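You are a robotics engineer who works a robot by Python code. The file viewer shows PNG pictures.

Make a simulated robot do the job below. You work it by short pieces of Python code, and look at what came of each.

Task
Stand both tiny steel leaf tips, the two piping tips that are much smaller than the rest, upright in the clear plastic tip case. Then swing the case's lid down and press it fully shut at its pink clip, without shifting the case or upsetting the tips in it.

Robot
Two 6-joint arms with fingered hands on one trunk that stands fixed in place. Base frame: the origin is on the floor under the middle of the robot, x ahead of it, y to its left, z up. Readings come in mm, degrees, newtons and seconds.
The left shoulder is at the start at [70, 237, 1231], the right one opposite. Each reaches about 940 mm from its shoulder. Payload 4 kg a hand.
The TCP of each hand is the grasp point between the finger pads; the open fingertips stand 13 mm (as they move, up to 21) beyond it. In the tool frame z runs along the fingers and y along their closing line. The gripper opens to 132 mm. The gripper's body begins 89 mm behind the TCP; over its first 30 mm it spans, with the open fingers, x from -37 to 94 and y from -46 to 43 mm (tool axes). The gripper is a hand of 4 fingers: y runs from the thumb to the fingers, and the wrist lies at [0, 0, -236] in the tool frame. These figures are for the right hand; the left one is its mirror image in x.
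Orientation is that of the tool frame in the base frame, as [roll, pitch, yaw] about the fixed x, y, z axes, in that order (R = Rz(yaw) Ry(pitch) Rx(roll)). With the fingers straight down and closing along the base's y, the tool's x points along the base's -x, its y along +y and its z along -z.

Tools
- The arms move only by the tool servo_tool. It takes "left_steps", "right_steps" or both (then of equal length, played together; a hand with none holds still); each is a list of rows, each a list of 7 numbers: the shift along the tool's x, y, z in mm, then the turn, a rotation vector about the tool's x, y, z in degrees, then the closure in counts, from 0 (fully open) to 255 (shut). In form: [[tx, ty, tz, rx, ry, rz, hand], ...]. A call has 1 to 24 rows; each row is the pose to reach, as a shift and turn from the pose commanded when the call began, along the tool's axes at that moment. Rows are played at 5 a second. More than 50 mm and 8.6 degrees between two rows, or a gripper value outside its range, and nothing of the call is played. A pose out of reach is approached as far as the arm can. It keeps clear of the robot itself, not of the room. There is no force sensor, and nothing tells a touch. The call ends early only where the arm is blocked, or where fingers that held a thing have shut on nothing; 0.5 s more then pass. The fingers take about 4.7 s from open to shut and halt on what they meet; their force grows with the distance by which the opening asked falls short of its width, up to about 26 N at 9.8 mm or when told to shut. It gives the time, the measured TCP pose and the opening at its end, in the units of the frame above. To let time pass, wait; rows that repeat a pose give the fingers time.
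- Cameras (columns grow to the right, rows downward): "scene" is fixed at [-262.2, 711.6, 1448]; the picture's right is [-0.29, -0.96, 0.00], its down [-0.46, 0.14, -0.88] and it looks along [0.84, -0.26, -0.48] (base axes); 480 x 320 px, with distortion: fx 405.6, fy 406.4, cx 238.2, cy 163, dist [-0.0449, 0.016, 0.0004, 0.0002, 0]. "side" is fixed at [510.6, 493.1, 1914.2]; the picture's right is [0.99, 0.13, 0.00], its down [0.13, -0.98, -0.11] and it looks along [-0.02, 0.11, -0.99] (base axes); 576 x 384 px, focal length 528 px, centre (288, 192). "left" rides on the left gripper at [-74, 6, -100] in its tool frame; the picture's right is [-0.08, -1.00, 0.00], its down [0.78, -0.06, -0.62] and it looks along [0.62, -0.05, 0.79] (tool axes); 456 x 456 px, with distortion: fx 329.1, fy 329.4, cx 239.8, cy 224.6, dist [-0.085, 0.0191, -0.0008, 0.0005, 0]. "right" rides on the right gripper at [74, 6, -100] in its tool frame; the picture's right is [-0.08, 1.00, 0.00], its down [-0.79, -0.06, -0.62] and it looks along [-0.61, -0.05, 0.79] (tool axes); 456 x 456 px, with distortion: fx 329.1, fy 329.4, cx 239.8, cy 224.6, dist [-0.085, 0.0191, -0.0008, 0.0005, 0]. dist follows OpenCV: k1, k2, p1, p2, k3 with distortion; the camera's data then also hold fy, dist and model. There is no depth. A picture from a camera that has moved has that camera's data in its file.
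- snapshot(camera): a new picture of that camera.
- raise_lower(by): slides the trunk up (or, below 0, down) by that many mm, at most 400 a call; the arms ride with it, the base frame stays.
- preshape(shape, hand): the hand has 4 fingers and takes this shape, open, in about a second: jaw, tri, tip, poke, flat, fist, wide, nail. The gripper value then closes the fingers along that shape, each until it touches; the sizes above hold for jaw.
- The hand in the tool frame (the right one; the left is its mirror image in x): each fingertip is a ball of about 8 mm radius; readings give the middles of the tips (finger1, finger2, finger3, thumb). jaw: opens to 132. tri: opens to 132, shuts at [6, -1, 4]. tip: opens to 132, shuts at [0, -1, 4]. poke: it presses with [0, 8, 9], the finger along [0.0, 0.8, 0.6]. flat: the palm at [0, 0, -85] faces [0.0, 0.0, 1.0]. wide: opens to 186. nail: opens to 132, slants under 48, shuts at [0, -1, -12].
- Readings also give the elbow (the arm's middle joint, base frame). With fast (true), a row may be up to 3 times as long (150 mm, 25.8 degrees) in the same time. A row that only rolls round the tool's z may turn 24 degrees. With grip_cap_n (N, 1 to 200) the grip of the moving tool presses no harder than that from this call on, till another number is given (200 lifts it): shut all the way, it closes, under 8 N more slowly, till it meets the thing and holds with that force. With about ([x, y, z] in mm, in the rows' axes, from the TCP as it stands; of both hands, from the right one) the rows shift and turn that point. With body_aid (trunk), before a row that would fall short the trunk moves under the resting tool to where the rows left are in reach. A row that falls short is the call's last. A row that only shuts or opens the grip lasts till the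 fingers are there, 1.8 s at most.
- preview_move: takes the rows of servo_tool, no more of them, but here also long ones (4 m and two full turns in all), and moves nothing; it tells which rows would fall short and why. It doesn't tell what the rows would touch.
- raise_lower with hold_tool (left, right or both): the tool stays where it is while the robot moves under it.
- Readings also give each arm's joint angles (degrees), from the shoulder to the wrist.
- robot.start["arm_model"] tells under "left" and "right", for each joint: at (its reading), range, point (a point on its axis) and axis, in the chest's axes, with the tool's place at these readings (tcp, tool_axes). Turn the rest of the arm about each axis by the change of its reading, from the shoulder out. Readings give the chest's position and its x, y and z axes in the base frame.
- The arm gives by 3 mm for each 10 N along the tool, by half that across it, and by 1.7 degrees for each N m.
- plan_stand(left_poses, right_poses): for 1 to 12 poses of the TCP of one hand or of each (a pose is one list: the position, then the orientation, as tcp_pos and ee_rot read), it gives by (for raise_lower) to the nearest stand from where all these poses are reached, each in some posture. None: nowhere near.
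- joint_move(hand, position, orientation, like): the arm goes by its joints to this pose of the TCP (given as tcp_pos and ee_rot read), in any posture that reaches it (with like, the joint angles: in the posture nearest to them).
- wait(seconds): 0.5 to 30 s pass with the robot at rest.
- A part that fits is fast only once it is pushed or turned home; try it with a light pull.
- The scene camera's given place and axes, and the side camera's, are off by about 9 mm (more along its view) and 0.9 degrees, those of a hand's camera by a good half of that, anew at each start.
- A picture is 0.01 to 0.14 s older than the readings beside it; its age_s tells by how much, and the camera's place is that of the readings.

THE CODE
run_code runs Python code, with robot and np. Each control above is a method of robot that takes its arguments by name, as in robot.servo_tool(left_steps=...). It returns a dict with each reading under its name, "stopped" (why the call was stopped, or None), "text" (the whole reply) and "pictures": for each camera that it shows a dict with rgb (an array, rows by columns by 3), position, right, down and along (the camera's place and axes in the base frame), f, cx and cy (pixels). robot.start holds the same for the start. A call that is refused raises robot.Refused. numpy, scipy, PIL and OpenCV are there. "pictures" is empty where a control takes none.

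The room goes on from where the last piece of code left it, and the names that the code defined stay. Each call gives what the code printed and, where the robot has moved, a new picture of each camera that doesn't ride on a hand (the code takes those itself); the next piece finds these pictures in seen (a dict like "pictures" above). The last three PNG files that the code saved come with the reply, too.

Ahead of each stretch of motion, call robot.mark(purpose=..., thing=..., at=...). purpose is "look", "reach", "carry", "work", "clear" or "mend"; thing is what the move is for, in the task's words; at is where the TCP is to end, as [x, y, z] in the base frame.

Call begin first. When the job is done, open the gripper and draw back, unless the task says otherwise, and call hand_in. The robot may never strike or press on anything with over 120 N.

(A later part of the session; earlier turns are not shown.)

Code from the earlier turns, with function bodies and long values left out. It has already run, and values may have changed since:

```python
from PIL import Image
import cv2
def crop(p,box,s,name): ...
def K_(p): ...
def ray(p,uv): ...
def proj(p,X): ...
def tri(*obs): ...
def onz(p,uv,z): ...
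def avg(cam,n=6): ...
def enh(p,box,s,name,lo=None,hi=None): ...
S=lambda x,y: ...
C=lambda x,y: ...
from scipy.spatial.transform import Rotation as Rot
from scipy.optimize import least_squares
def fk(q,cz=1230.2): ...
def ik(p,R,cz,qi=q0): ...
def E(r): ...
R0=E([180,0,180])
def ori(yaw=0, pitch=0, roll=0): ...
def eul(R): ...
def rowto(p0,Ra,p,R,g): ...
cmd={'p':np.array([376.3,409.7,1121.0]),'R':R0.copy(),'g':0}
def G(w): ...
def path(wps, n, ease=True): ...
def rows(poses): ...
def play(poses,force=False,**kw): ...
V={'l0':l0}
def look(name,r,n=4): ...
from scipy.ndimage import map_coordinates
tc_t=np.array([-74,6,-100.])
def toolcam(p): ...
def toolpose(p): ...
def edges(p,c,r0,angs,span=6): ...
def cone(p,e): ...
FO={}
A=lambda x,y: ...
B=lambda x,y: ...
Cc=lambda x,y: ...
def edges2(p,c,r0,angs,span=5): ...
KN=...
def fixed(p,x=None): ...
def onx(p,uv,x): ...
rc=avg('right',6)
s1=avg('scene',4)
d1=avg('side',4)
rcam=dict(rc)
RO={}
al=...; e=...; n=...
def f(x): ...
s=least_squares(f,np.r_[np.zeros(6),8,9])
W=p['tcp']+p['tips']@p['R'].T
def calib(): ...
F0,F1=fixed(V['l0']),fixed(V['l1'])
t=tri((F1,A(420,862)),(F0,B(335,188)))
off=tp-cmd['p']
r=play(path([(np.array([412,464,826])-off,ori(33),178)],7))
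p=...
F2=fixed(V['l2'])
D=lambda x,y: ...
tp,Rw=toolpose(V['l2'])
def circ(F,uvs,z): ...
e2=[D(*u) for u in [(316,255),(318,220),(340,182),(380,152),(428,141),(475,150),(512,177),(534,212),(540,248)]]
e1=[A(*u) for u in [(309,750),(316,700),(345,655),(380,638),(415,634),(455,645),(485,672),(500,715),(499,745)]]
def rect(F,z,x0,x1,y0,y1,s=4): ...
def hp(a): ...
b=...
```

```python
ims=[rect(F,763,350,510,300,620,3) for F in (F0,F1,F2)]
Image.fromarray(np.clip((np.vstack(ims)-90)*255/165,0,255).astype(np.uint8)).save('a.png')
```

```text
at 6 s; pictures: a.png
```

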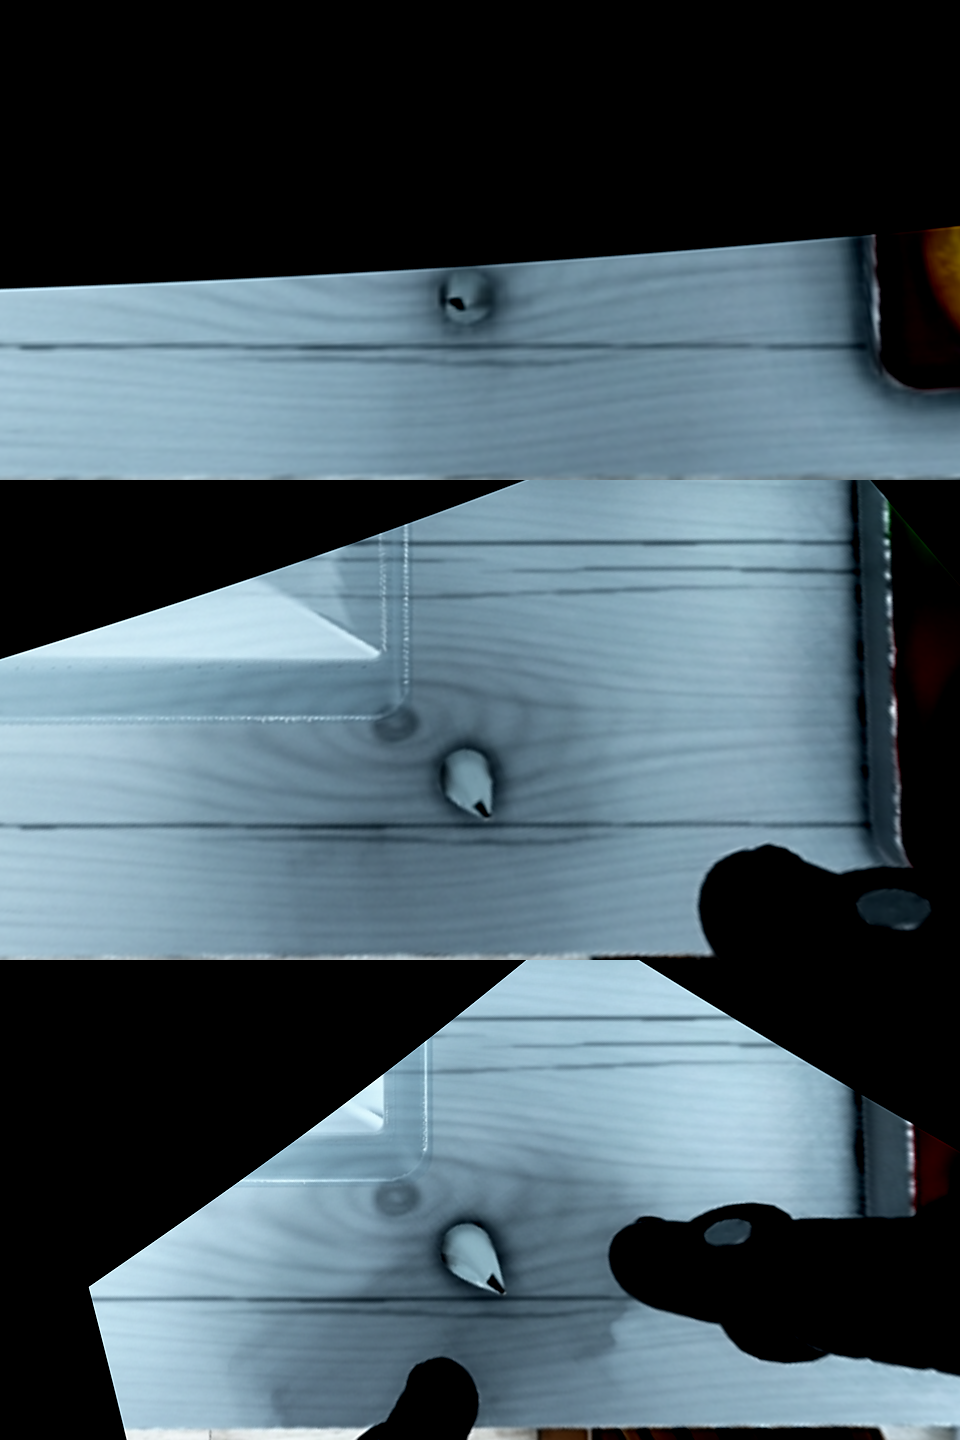

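```python
def g_(a):
    a=a.mean(2);return (cv2.GaussianBlur(a,(0,0),2.2)-cv2.GaussianBlur(a,(0,0),7)).astype(np.float32)
H=[g_(i) for i in ims]
def align(a,b,boxes,init):
    pts=np.vstack([np.mgrid[x0:x1:2,y0:y1:1].reshape(2,-1).T for x0,y0,x1,y1 in boxes]).astype(float)
    va=map_coordinates(a,[pts[:,1],pts[:,0]],order=1);c=np.array([467,295.])
    def f(x):
        M=(1+x[0]/300)*np.array([[1,-x[1]/300],[x[1]/300,1]]);q=(pts-c)@M.T+c+x[2:4]
        vb=map_coordinates(b,[q[:,1],q[:,0]],order=1);return va/va.std()-vb/vb.std()
    s=least_squares(f,np.r_[0.1,0.1,init],diff_step=1e-2,loss='soft_l1');return 1+s.x[0]/300,np.degrees(s.x[1]/300),s.x[2:]/3,np.std(s.fun)
print('1->0',align(H[1],H[0],[(20,320,410,455),(410,362,530,455),(530,290,670,455),(670,275,820,335)],[.5,.5]))
print('1->2',align(H[1],H[2],[(490,45,720,220),(270,275,420,355),(545,220,585,380)],[.5,-5]))
print('0->2',align(H[0],H[2],[(150,320,390,440),(390,330,420,375),(520,340,590,440),(600,380,820,440)],[.5,-5]))
```

```text
1->0 (np.float64(1.0012972165459852), np.float64(0.12126836353825429), array([0. , 0.3]), np.float32(0.19885856))
1->2 (np.float64(0.9907594401158618), np.float64(-0.04302820655146245), array([-1.1, -2.1]), np.float32(0.48646992))
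0->2 (np.float64(0.9670370884662776), np.float64(0.221833231624968), array([-8.5, -1.7]), np.float32(0.91767937))
at 6 s; pictures: none, as the robot has not moved
```

```python
ZT=760.
r=play(path([(cmd['p']+np.array([-1.1,1.9,-42.5])+ori(33)@np.array([0,.7,0]),ori(33),196)],6))
if r:
    p=look('l3',r,1);p=look('l3',r);crop(p,(0,0,456,456),2,'a.png');enh(p,(180,130,320,260),7,'b.png',20,255)
    print(toolpose(p)[0],eul(toolpose(p)[1]),fk(r['left_joint angles'],r['chest position'][2])[0])
```

```text
stopped: None | t 7.6 cmd [412.8 468.1 780.6] [-180.    0. -147.] meas [411.9, 469.3, 781.8] [180.0, -0.2, -147.3] w 30.5 
  tips [[-22.5, 102.2, -11.5], [0.8, 22.3, 4.6], [23.4, 102.2, -12.5], [0.2, -25.0, 3.9]] 
  q [-56.5, 125.8, 0.0, 107.2, -81.4, 27.0, -25.8] chest [0.4, 0.5, 1230.2]
[413.4 466.8 781. ] [ 180.    -0.2 -147.1] [411.4 469.3 781.1]
at 8 s; pictures: scene, side, a.png, b.png
```

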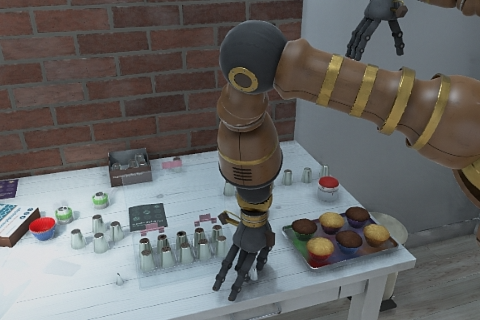

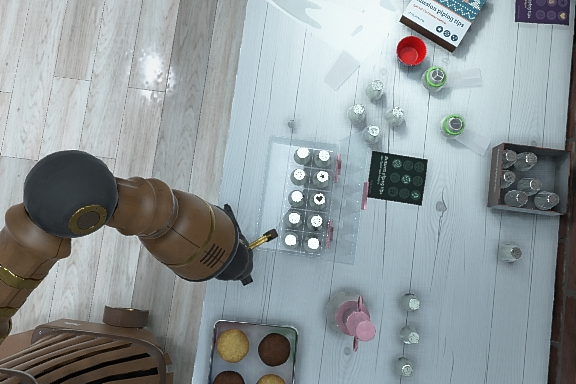

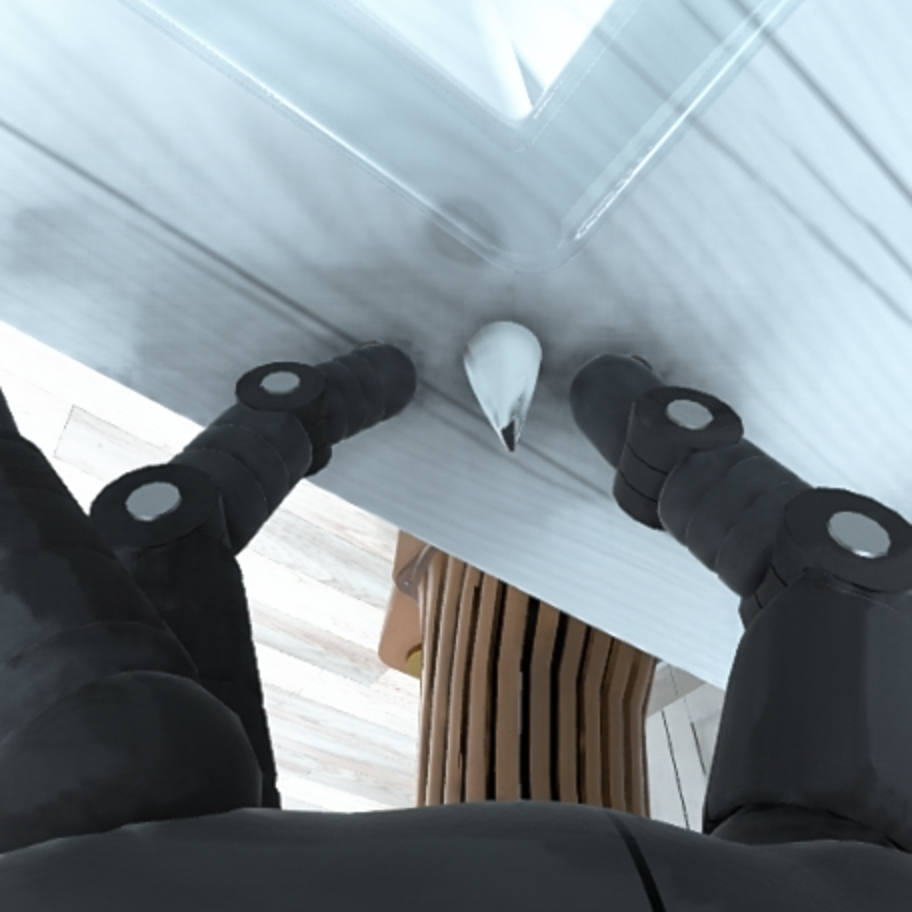

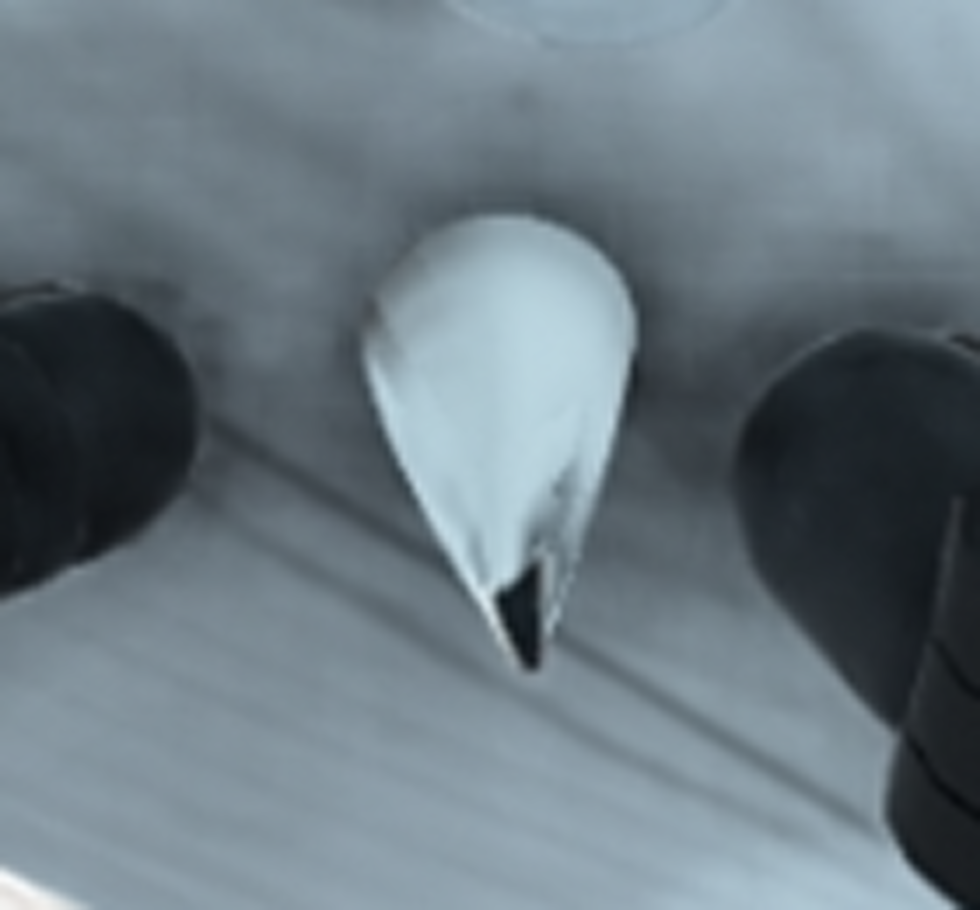

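```python
F3=fixed(V['l3']);D=lambda x,y:(180+x/7-.5,130+y/7-.5)
e3=[D(*u) for u in [(361,345),(366,305),(392,265),(440,226),(500,212),(560,222),(605,255),(632,295),(639,330)]]
tp,Rw=toolpose(V['l3'])
for z in (756,758,760,762):
    c=circ(F3,e3,z);print(z,c,circ(F2,e2,z),'tool',Rw.T@(np.array([c[0],c[1],z])-tp))
i1,i2,i3=[rect(F,760,350,510,300,620,3) for F in (F1,F2,F3)]
Image.fromarray(np.clip((np.vstack([i1,i2,i3])-90)*255/165,0,255).astype(np.uint8)).save('a.png')
for z in (812,815,818,821):
    print(z,'front',onz(F2,(265/2,0),z),onz(F2,(455/2,142/2),z),'|',onz(F3,(128/2,0),z),onz(F3,(480/2,250/2),z),'end',onz(F2,(575/2,85/2),z),onz(F3,(700/2,117/2),z))
```

```text
756 [411.81, 462.29, 9.19] [411.43, 462.84, 9.07] tool [ 3.7 -3.  25. ]
758 [412.69, 463.06, 9.06] [412.11, 463.36, 8.97] tool [ 2.5 -2.8 23. ]
760 [413.57, 463.83, 8.92] [412.78, 463.88, 8.87] tool [ 1.4 -2.6 21. ]
762 [414.45, 464.6, 8.78] [413.46, 464.4, 8.76] tool [ 0.2 -2.5 19. ]
812 front [446.  531.7 812. ] [446.4 495.3 812. ] | [446.3 539.8 812. ] [446.4 495.1 812. ] end [465.8 484.9 812. ] [473.2 485.3 812. ]
815 front [446.6 531.1 815. ] [447.  495.6 815. ] | [447.3 538.7 815. ] [447.4 495.8 815. ] end [465.9 485.4 815. ] [473.1 486.4 815. ]
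818 front [447.3 530.5 818. ] [447.6 495.9 818. ] | [448.2 537.7 818. ] [448.3 496.6 818. ] end [466. 486. 818.] [473.  487.5 818. ]
821 front [447.9 529.9 821. ] [448.3 496.2 821. ] | [449.2 536.7 821. ] [449.2 497.3 821. ] end [466.2 486.6 821. ] [472.9 488.6 821. ]
at 8 s; pictures: a.png
```

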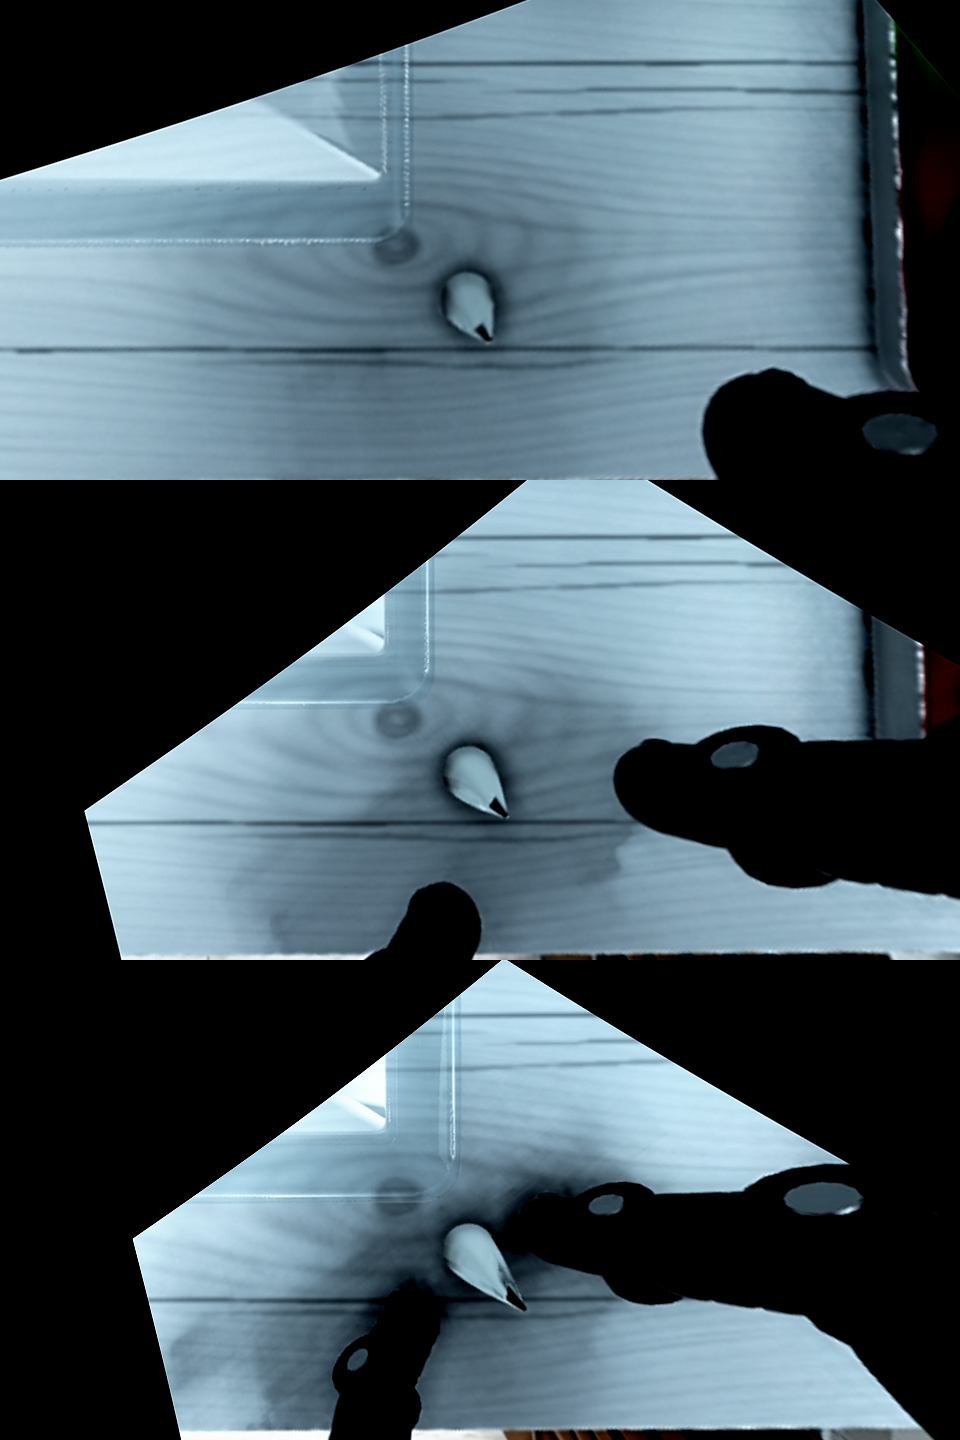

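```python
pt=cmd['p']+cmd['R']@np.array([1.4,-1.7,0])
r=play([(pt,cmd['R'],196),(pt,cmd['R'],255),(pt,cmd['R'],255)],grip_cap_n=5)
if r:
    p=look('l4',r,1);p=look('l4',r);crop(p,(0,0,456,456),2,'a.png');enh(p,(180,130,320,260),7,'b.png',20,255)
    print(toolpose(p)[0],eul(toolpose(p)[1]),fk(r['left_joint angles'],r['chest position'][2])[0]);print(r['text'])
```

```text
stopped: None | t 9.7 cmd [412.6 466.  780.6] [-180.    0. -147.] meas [412.8, 465.8, 781.4] [180.0, -0.2, -147.3] w 4.5 
  tips [[-23.1, 89.7, -1.7], [0.2, 10.1, 4.9], [23.3, 90.4, -2.3], [0.2, -12.3, 4.5]] 
  q [-56.7, 126.5, 0.0, 107.4, -81.5, 26.6, -25.1] chest [0.3, 0.3, 1230.2]
[412.2 464.7 782. ] [ 179.9   -0.3 -147.1] [412.5 466.6 781.3]
clock: 9.7
left_tcp_pos: [412.8, 465.8, 781.4]
left_ee_rot: [180.0, -0.2, -147.3]
left_grip_width: 4.5
left_shape: tip
left_fingertips: [[-23.1, 89.7, -1.7], [0.2, 10.1, 4.9], [23.3, 90.4, -2.3], [0.2, -12.3, 4.5]]
left_joint angles: [-56.7, 126.5, 0.0, 107.4, -81.5, 26.6, -25.1]
left_elbow: [264.4, 526.6, 1323.7]
right_tcp_pos: [689.0, 21.7, 1202.3]
right_ee_rot: [-180.0, 0.0, -180.0]
right_grip_width: 131.8
right_shape: jaw
right_fingertips: [[23.2, 74.2, 5.3], [-0.4, 73.4, 5.8], [-22.9, 74.3, 5.2], [0.3, -75.0, 4.3]]
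right_joint angles: [107.2, -21.6, 0.0, 2.6, 6.6, -108.5, -67.2]
right_elbow: [378.2, -105.0, 1359.8]
left joints allow a turn about the tool's z of: [150.0, -190.0]
trunk travel left (down, up): [-713.0, 227.0]
chest position: [0.3, 0.3, 1230.2]
chest axes: [[1.0, 0.0, -0.0003], [0.0, 1.0, 0.0], [0.0003, 0.0, 1.0]]
at 10 s; pictures: scene, side, a.png, b.png
```

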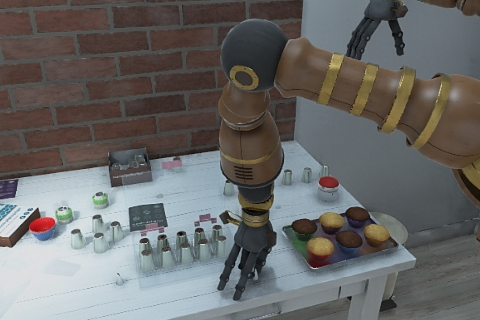

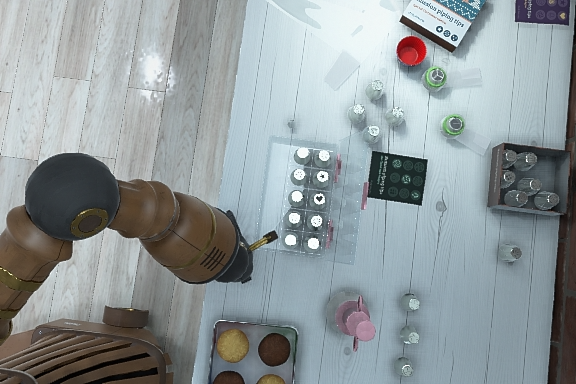

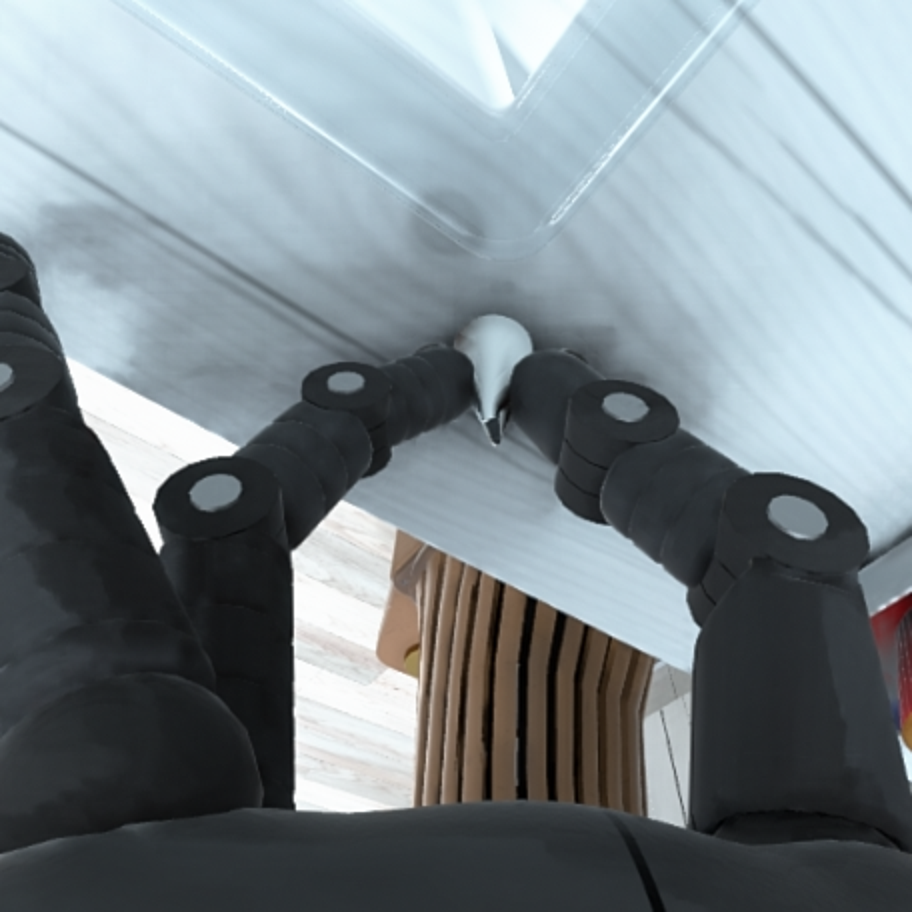

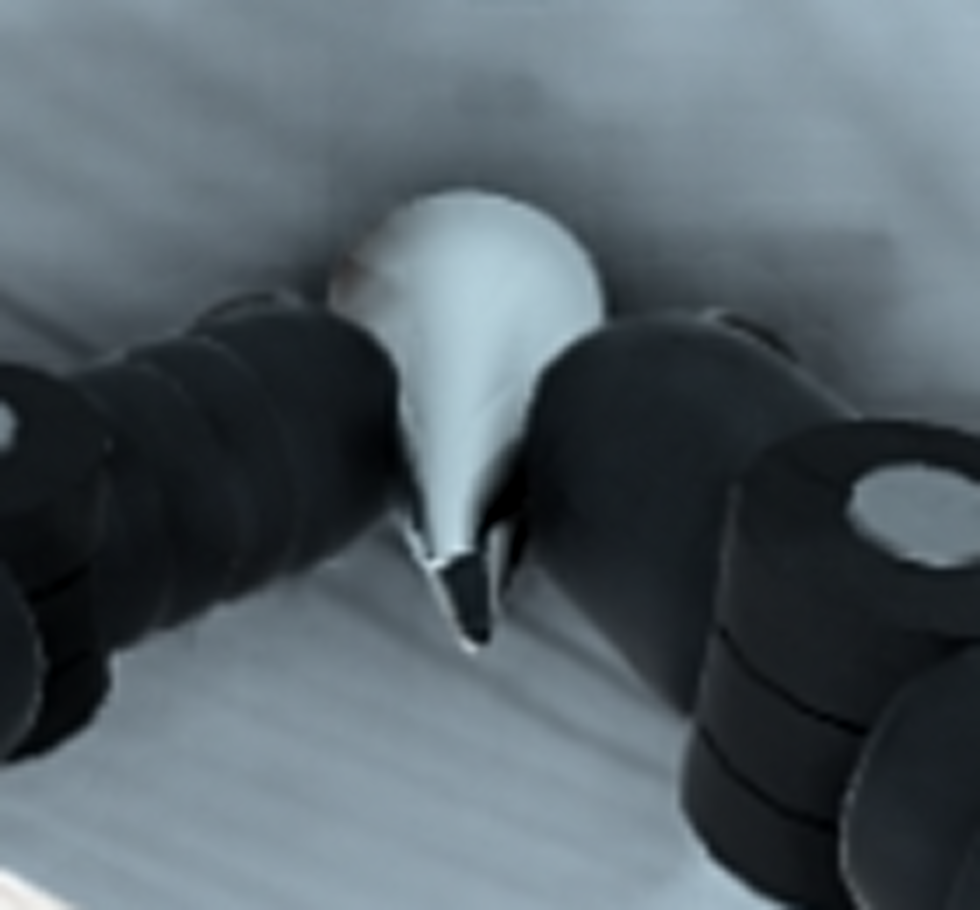

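```python
robot.mark(purpose='carry',thing='tiny steel leaf tip (near one)',at=[474,592,784])
p0=cmd['p'].copy()
r=play(path([(p0+[0,0,40],ori(33),255),((420,480,852),ori(30),255),((448,535,864),ori(22),255),((474,592,856),ori(15),255)],16))
if r:
    p=look('l5',r,1);p=look('l5',r);crop(p,(0,0,456,456),2,'a.png');enh(p,(180,130,320,260),7,'b.png',20,255)
    print(toolpose(p)[0],eul(toolpose(p)[1]),fk(r['left_joint angles'],r['chest position'][2])[0])
```

```text
stopped: None | t 13.4 cmd [474. 592. 856.] [-180.    0. -165.] meas [473.8, 591.4, 856.0] [179.8, 0.0, -164.9] w 3.9 
  tips [[-22.9, 86.0, 0.1], [0.2, 10.1, 4.9], [22.8, 85.6, -0.1], [0.2, -12.3, 4.5]] 
  q [-48.7, 121.0, 0.0, 86.0, -55.6, 43.5, -79.7] chest [0.3, 0.7, 1230.2]
[474.2 590.3 857.7] [ 179.8   -0.1 -164.8] [473.9 592.4 857. ]
at 13 s; pictures: scene, side, a.png, b.png
```

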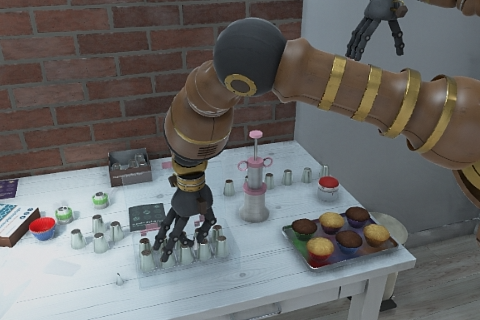

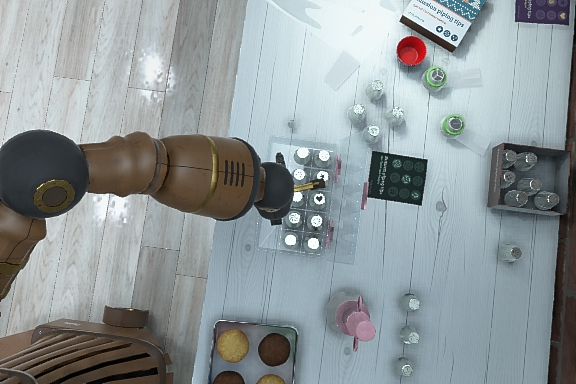

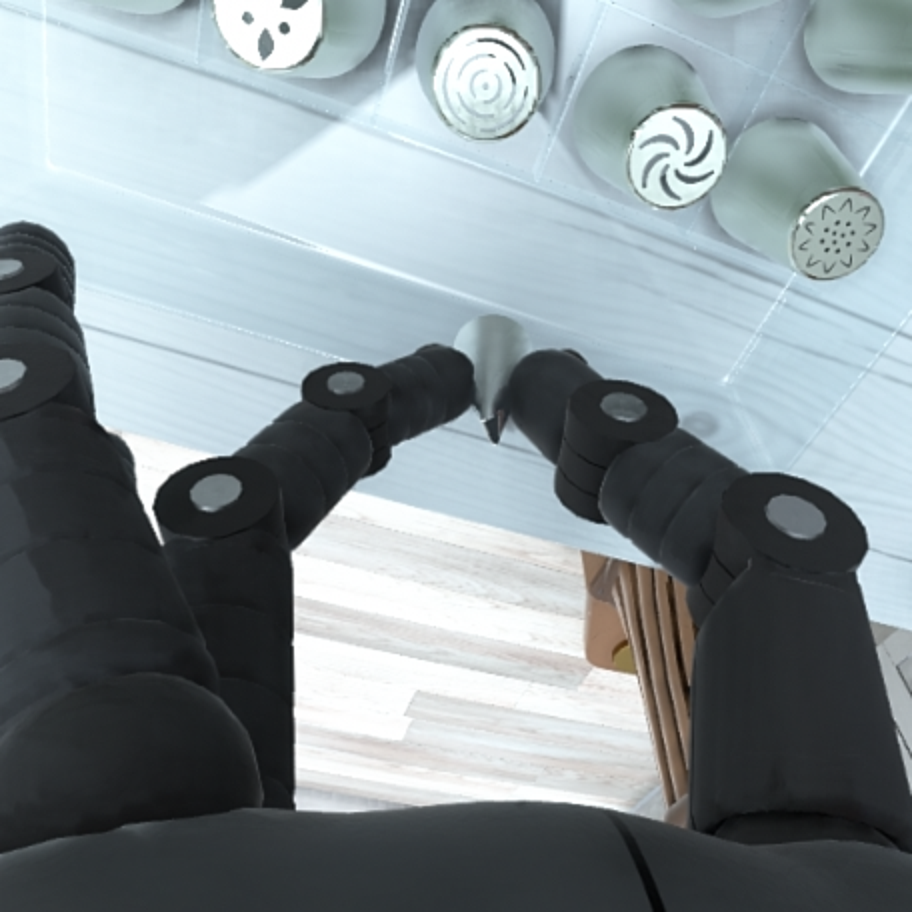

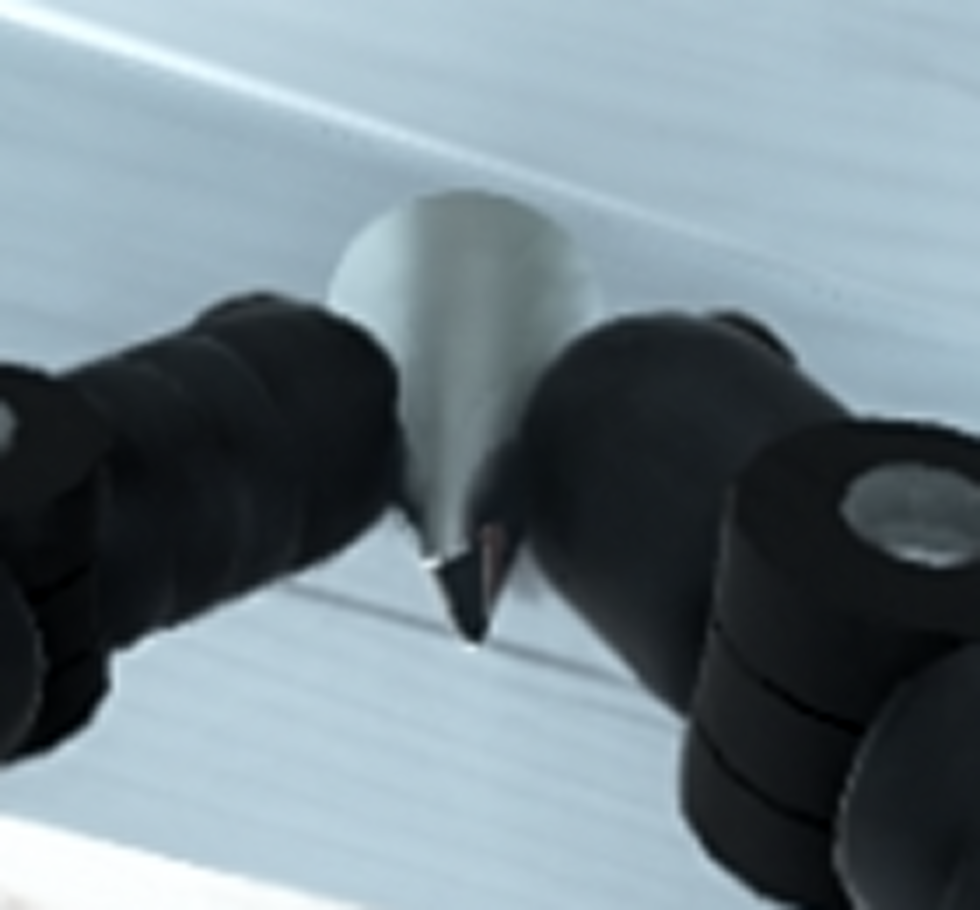

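```python
F5=fixed(V['l5'])
ims=[rect(F5,z,400,545,470,750,4) for z in (762,817)]
Image.fromarray(np.clip((np.vstack(ims)-165)*255/90,0,255).astype(np.uint8)).save('a.png')
for n_,uv,x in [('f DIP',(346/2,383/2),-9.5),('f PIP',(216/2,492/2),-10.5),('t DIP',(623/2,407/2),-11),('t PIP',(795/2,516/2),-12),('s DIP',(0/2,268/2),-32.5),('s PIP',(-2/2,376/2),-33.5)]: print(n_,onx(V['l5'],uv,x))
for uv in [(268,22),(486,83),(677,156),(837,234)]: print(onz(F5,(uv[0]/2,uv[1]/2),807))
for z in (762,767,772): print(z,[onz(F5,(u/2,v/2),z) for u,v in [(150,47),(540,180),(700,248)]])
s5=avg('scene',4);enh(s5,(105,170,275,300),7,'b.png',20,235)
```

```text
f DIP [ -9.5  26.8 -11. ]
f PIP [-10.5  39.8 -41.9]
t DIP [-11.  -21.4 -15.3]
t PIP [-12.  -41.7 -41.9]
s DIP [-32.5  74.4 -21.3]
s PIP [-33.5  57.1 -50.5]
[516.8 655.5 807. ]
[520.5 608.2 807. ]
[521.2 561.4 807. ]
[519.3 514.2 807. ]
762 [array([493.3, 696.9, 762. ]), array([494.5, 581.3, 762. ]), array([492.6, 524.6, 762. ])]
767 [array([494.5, 694.9, 767. ]), array([495.7, 582.1, 767. ]), array([493.9, 526.9, 767. ])]
772 [array([495.7, 692.9, 772. ]), array([496.9, 583. , 772. ]), array([495.1, 529.1, 772. ])]
at 13 s; pictures: a.png, b.png
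```

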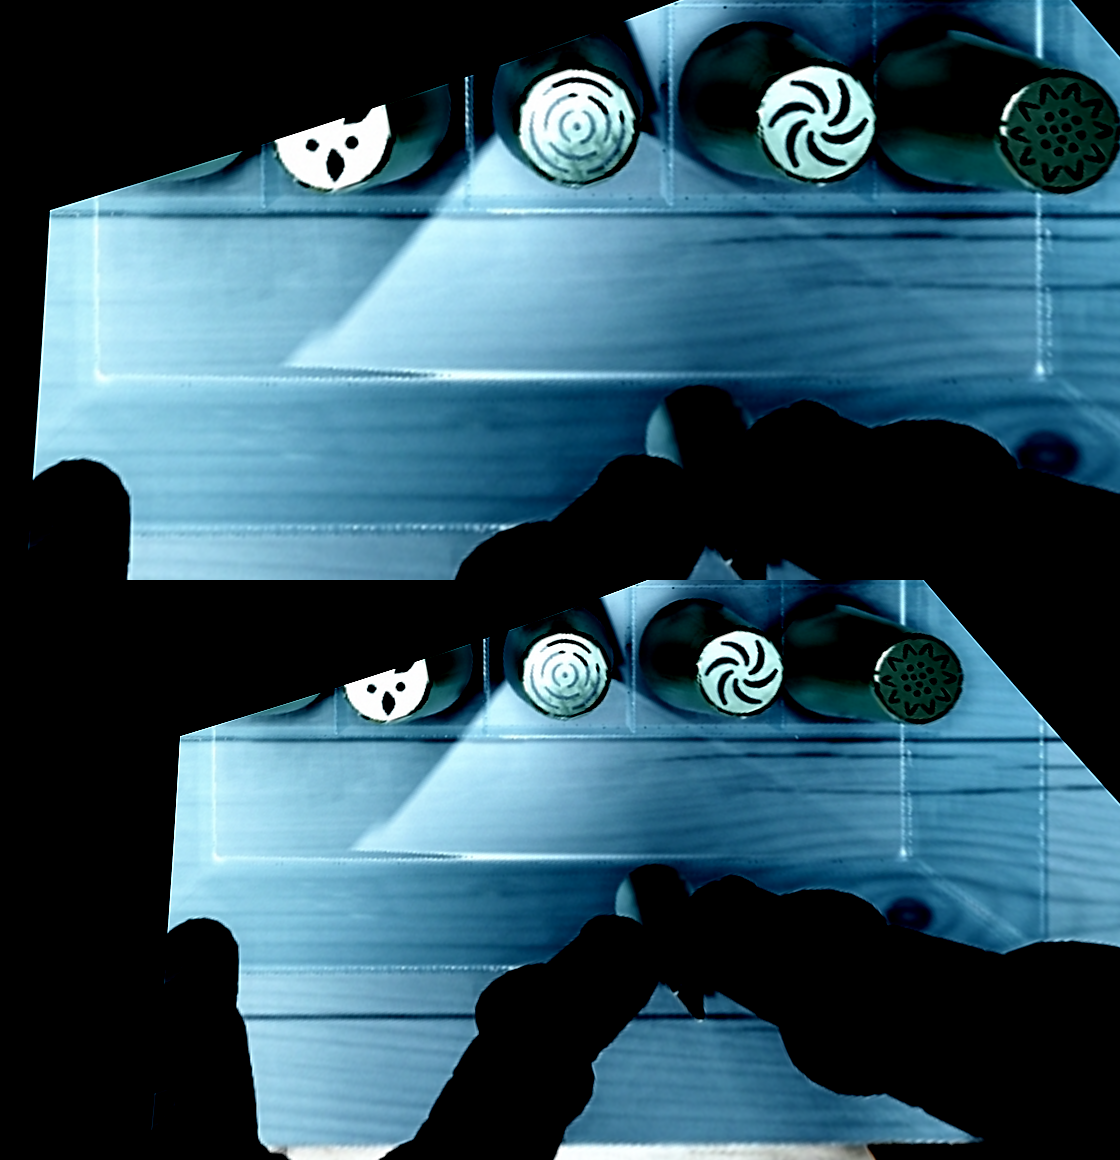

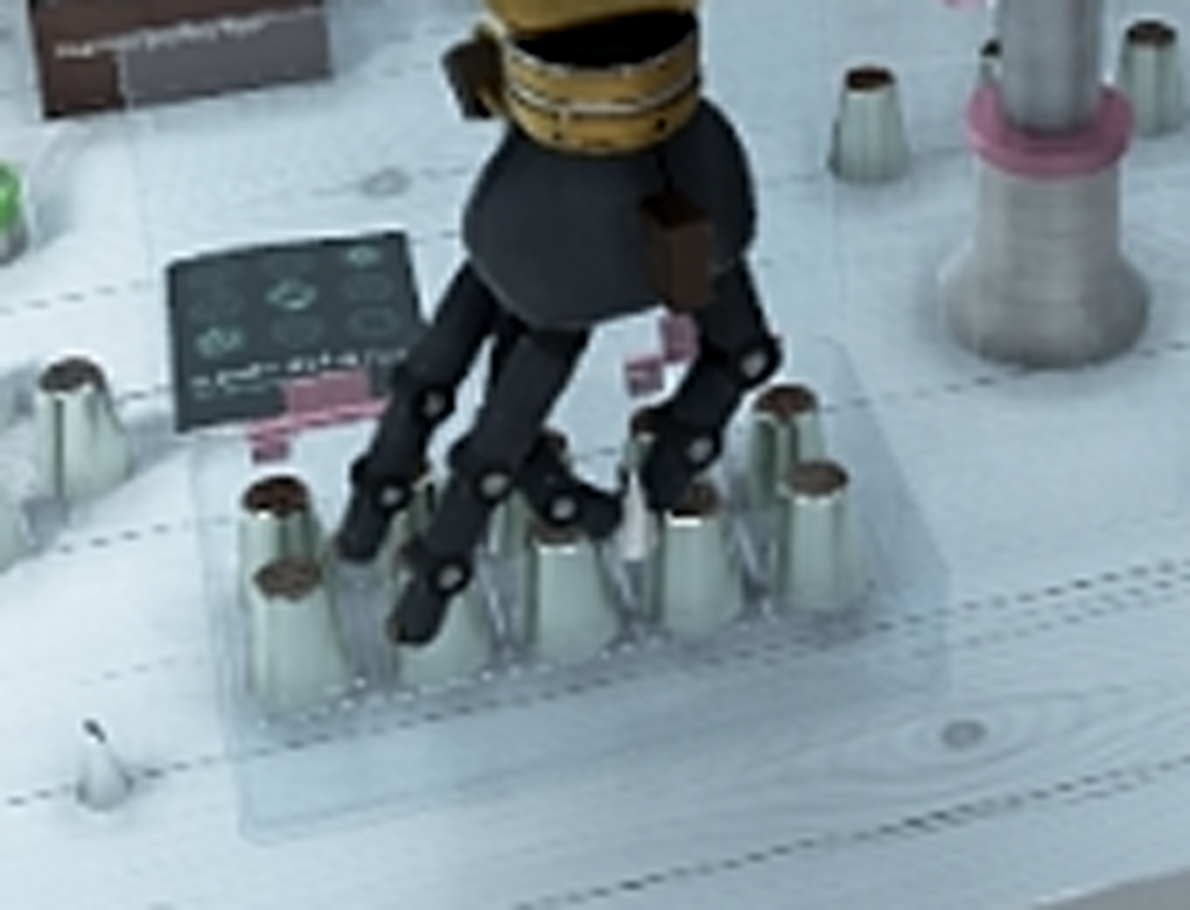

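```python
def handpts(w,sp):
    # surface points of the fingers in the tool frame; w: opening, sp: spare fingertip y
    dw=(w-4.5)/2;out=[]
    dirs=np.array([[np.cos(a)*np.cos(b),np.sin(a)*np.cos(b),np.sin(b)] for a in np.arange(0,6.28,.5236) for b in np.arange(-1.57,1.6,.5233)])
    def cap(a,b,ra,rb):
        for t in np.linspace(0,1,8): out.append(np.array(a)*(1-t)+np.array(b)*t+dirs*(ra*(1-t)+rb*t))
    def cyl(c,rr,h):
        out.append(np.array([[c[0]+s*h,c[1]+rr*np.cos(a),c[2]+rr*np.sin(a)] for s in (-1,0,1) for a in np.arange(0,6.28,.4)]))
    def fing(T,D_,P_,B_,k):
        cap(T,D_,8*k,8.3*k);cap(D_,P_,8.5*k,9*k);cap(P_,B_,9.5*k,10*k);cyl(D_,8*k,9.5*k);cyl(P_,9*k,10.5*k)
    fing((0,10+dw,5),(0,27+.87*dw,-11-.15*dw),(0,40+.62*dw,-42-.2*dw),(0,32,-92),1)
    fing((0,-12.3-dw,4.5),(0,-21.4-.9*dw,-15.3-.12*dw),(0,-41.7-.62*dw,-42-.33*dw),(0,-30,-92),1.16)
    a=np.arcsin((sp-32)/107);u=np.array([0,np.sin(a),np.cos(a)])
    for x in (-23,23):
        b=np.array([x,32,-92.4]);fing(b+107*u,b+83*u,b+49*u,b,1)
    return np.vstack(out)
def boxd(X,lo,hi):
    d=np.maximum(np.array(lo)-X,X-np.array(hi));return (np.linalg.norm(np.maximum(d,0),axis=1)+np.minimum(d.max(1),0)).min()
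def coned(X,c,r0,r1,h):
    z=X[:,2]-762;rr=np.hypot(X[:,0]-c[0],X[:,1]-c[1])-(r0+(r1-r0)*np.clip(z/h,0,1));return np.where(z>h,np.hypot(np.maximum(rr,0),z-h),rr).min()
BIG=[(520,702),(517,655.5),(520.5,608),(521,561),(519,514)]
def clear(p,R,Hs,small=[]):
    X=np.vstack(Hs)@R.T+p
    d={'front':boxd(X,(446,486,700),(450.5,728,818)),'ends':min(boxd(X,(446,486,700),(593,490,818)),boxd(X,(446,724.5,700),(593,729,818))),'div':boxd(X,(496,486,700),(499,728,778)),'big':min(coned(X,c,19,12,46) for c in BIG)}
    if small: d['small']=min(coned(X,c,9,3,33) for c in small)
    return {k:round(float(v),1) for k,v in d.items()}
Hs=[handpts(4,86),handpts(22,102),handpts(22,90)]
for yaw in (14,16,18,20):
    for x in (473,475,477,479): print(yaw,x,clear(np.array([x,592,783.5]),ori(yaw),Hs))
print(robot.preview_move(left_steps=rows(path([((476,592,783),ori(17),255)],8)))['text'])
```

```text
14 473 {'front': 1.0, 'ends': 20.2, 'div': 9.0, 'big': 14.4}
14 475 {'front': 0.0, 'ends': 20.2, 'div': 7.0, 'big': 12.4}
14 477 {'front': -2.0, 'ends': 20.2, 'div': 5.0, 'big': 10.4}
14 479 {'front': -2.2, 'ends': 20.2, 'div': 3.1, 'big': 8.4}
16 473 {'front': 0.3, 'ends': 20.3, 'div': 8.3, 'big': 13.3}
16 475 {'front': 1.3, 'ends': 20.3, 'div': 6.3, 'big': 11.3}
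16 477 {'front': 0.1, 'ends': 20.3, 'div': 4.3, 'big': 9.3}
16 479 {'front': -1.9, 'ends': 20.3, 'div': 2.4, 'big': 7.3}
18 473 {'front': -0.8, 'ends': 20.6, 'div': 7.5, 'big': 12.1}
18 475 {'front': 0.6, 'ends': 20.6, 'div': 5.5, 'big': 10.1}
18 477 {'front': 1.7, 'ends': 20.6, 'div': 3.6, 'big': 8.1}
18 479 {'front': 0.2, 'ends': 20.6, 'div': 1.7, 'big': 6.1}
20 473 {'front': -1.0, 'ends': 20.9, 'div': 6.7, 'big': 10.9}
20 475 {'front': -0.1, 'ends': 20.9, 'div': 4.8, 'big': 8.9}
20 477 {'front': 0.9, 'ends': 20.9, 'div': 2.8, 'big': 7.0}
20 479 {'front': 2.2, 'ends': 20.9, 'div': 1.2, 'big': 5.0}
every row is in reach
left fingertips at the last pose, as now bent (base frame): [[472.0, 680.0, 784.0], [472.0, 602.0, 779.0], [428.0, 667.0, 784.0], [478.0, 580.0, 780.0]]
at 13 s; pictures: scene, side
```

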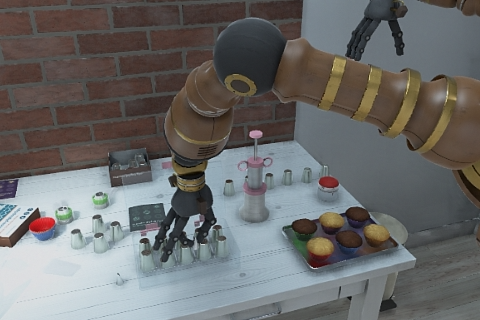

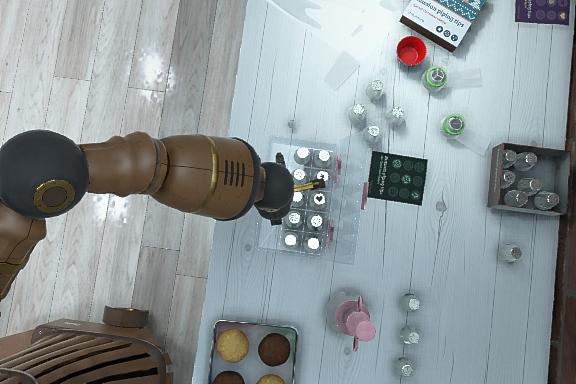

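```python
import itertools
Hs=[handpts(4,86),handpts(18,102),handpts(18,88)]
Hs=[h[h[:,2]>-60] for h in Hs]
res=[]
for pit,rol in [(0,0),(0,4),(-3,3),(0,6),(-4,4),(-3,5),(0,8),(-4,7),(-6,6),(0,10),(-4,9),(-7,7),(-5,11)]:
    best=None
    for yaw in range(12,36,2):
        for x in range(467,481,1):
            R=ori(yaw,pit,rol);t=np.arccos(-R[2,2]);z=762+21.5*np.cos(t)+8.9*np.sin(t)
            c=clear(np.array([x,592,z]),R,Hs);m=min(c.values())
            if best is None or m>best[0]: best=(m,yaw,x,round(z,1),c)
    print(pit,rol,best)
```

```text
code24:10: RuntimeWarning: invalid value encountered in arccos
  R=ori(yaw,pit,rol);t=np.arccos(-R[2,2]);z=762+21.5*np.cos(t)+8.9*np.sin(t)
0 0 (1.9, 18, 477, np.float64(783.5), {'front': 1.9, 'ends': 20.6, 'div': 4.2, 'big': 8.6})
0 4 (3.5, 20, 477, np.float64(784.1), {'front': 3.7, 'ends': 21.9, 'div': 3.5, 'big': 6.9})
-3 3 (3.4, 20, 476, np.float64(784.1), {'front': 3.4, 'ends': 21.3, 'div': 4.7, 'big': 7.4})
0 6 (3.3, 18, 475, np.float64(784.3), {'front': 3.3, 'ends': 22.3, 'div': 6.1, 'big': 9.8})
-4 4 (3.2, 20, 476, np.float64(784.3), {'front': 3.2, 'ends': 21.5, 'div': 4.7, 'big': 6.6})
-3 5 (3.4, 20, 476, np.float64(784.3), {'front': 3.4, 'ends': 21.9, 'div': 4.6, 'big': 6.8})
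0 8 (3.3, 20, 476, np.float64(784.5), {'front': 3.3, 'ends': 23.4, 'div': 4.3, 'big': 7.4})
-4 7 (2.9, 20, 475, np.float64(784.5), {'front': 2.9, 'ends': 22.5, 'div': 5.3, 'big': 6.5})
-6 6 (3.0, 20, 475, np.float64(784.6), {'front': 3.0, 'ends': 22.0, 'div': 5.4, 'big': 5.6})
0 10 (3.5, 20, 476, np.float64(784.7), {'front': 3.5, 'ends': 24.3, 'div': 4.2, 'big': 7.1})
-4 9 (3.1, 20, 475, np.float64(784.7), {'front': 3.1, 'ends': 23.3, 'div': 5.3, 'big': 6.3})
-7 7 (2.5, 18, 473, np.float64(784.7), {'front': 2.5, 'ends': 21.9, 'div': 8.1, 'big': 8.2})
-5 11 (3.0, 22, 476, np.float64(784.9), {'front': 3.0, 'ends': 24.5, 'div': 3.7, 'big': 3.1})
at 13 s; pictures: none, as the robot has not moved
```

```python
r=robot.raise_lower(by=-185,hold_tool='left');print(r['text'])
p=look('l6',r,1);p=look('l6',r);crop(p,(0,0,456,456),2,'a.png')
print(toolpose(p)[0],eul(toolpose(p)[1]),fk(r['left_joint angles'],r['chest position'][2])[0])
```

```text
clock: 16.5
left_tcp_pos: [475.1, 590.8, 855.2]
left_ee_rot: [179.8, 0.0, -164.8]
left_grip_width: 3.9
left_shape: tip
left_fingertips: [[-22.9, 86.0, 0.1], [0.2, 10.1, 4.9], [22.8, 85.6, -0.1], [0.2, -12.3, 4.5]]
left_joint angles: [-16.8, 114.6, 0.0, 90.1, -65.6, 73.2, -74.7]
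left_elbow: [142.9, 563.6, 1182.1]
right_tcp_pos: [689.0, 20.6, 1017.0]
right_ee_rot: [-180.0, 0.0, -180.0]
right_grip_width: 131.8
right_shape: jaw
right_fingertips: [[23.2, 74.2, 5.3], [-0.4, 73.4, 5.8], [-22.9, 74.3, 5.2], [0.3, -75.0, 4.3]]
right_joint angles: [106.9, -21.6, 0.0, 3.3, 6.5, -108.9, -67.2]
right_elbow: [378.4, -104.4, 1168.8]
trunk travel left (down, up): [-528.0, 412.0]
chest position: [0.3, -0.0, 1045.8]
chest axes: [[1.0, 0.0, -0.0006], [0.0, 1.0, -0.0002], [0.0006, 0.0002, 1.0]]
[474.5 589.7 857.6] [ 179.8   -0.1 -164.7] [473.6 591.6 857.2]
at 16 s; pictures: scene, side, a.png
```

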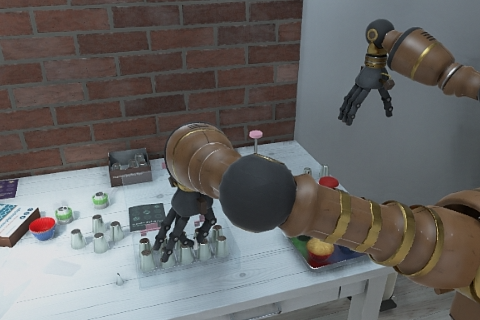

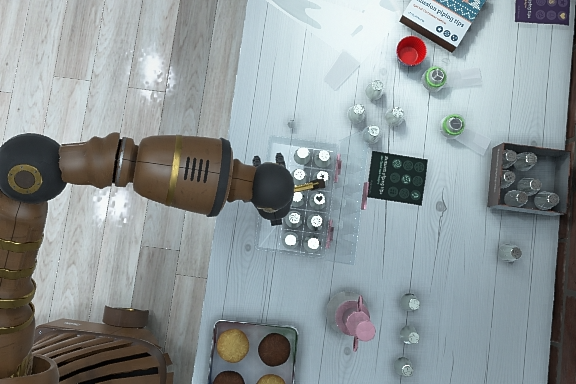

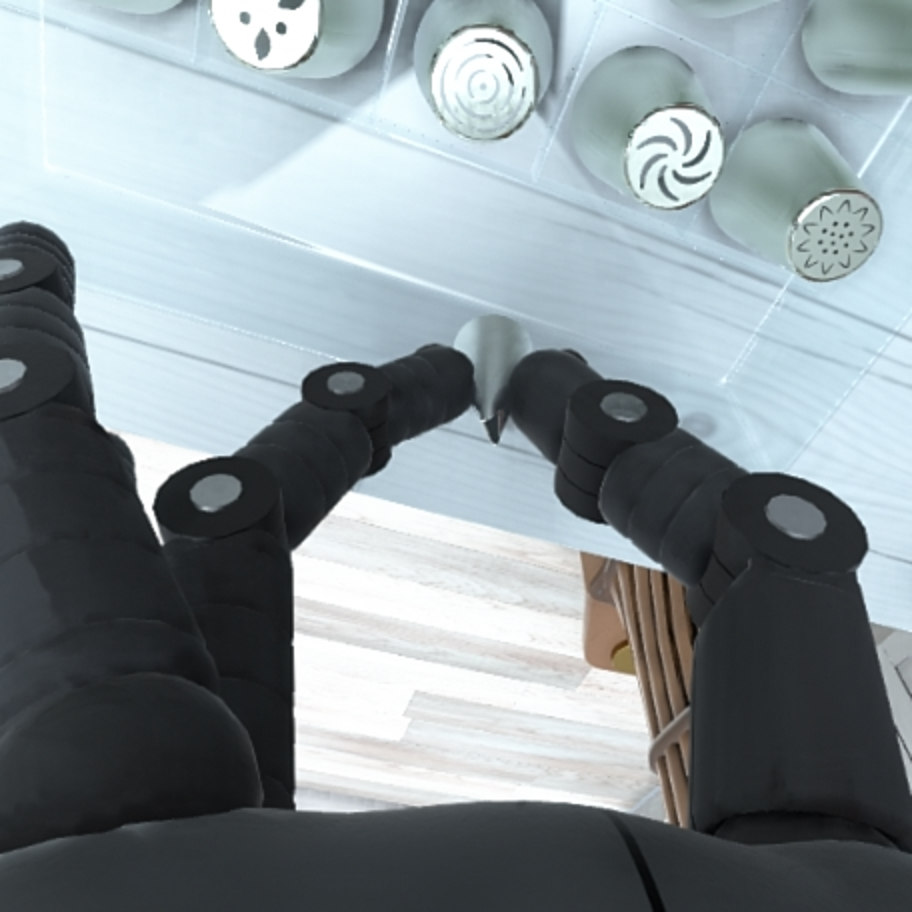

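```python
def st(name,r,zoom=(180,130,320,260)):
    p=look(name,r,1);p=look(name,r);crop(p,(0,0,456,456),2,'a.png')
    if zoom: enh(p,zoom,7,'b.png',20,255)
    print('cam tool',toolpose(p)[0],eul(toolpose(p)[1]),'fk',fk(r['left_joint angles'],r['chest position'][2])[0]);return p
RB=ori(19.3,0,4)
r=play(path([((476.3,592,832),RB,255),((476.3,592,799),RB,255)],8))
if r:
    p=st('l7',r,None);F7=fixed(p)
    ims=[rect(F7,z,400,545,470,750,4) for z in (762,817)]
    Image.fromarray(np.clip((np.vstack(ims)-140)*255/115,0,255).astype(np.uint8)).save('b.png')
    s=avg('scene',3);enh(s,(105,170,275,300),7,'c.png',20,235)
```

```text
stopped: None | t 18.5 cmd [476.3 592.  799. ] [ 176.     0.  -160.7] meas [475.6, 591.1, 799.1] [176.1, -0.1, -160.8] w 3.9 
  tips [[-22.9, 86.0, 0.1], [0.2, 10.1, 4.9], [22.8, 85.6, -0.1], [0.2, -12.3, 4.5]] 
  q [-26.0, 116.7, 0.0, 91.7, -68.1, 64.7, -67.4] chest [0.2, -0.1, 1046.1]
cam tool [475.3 588.3 799.6] [ 176.    -0.  -160.6] fk [475.3 591.5 800.3]
at 19 s; pictures: scene, side, a.png, b.png, c.png
```

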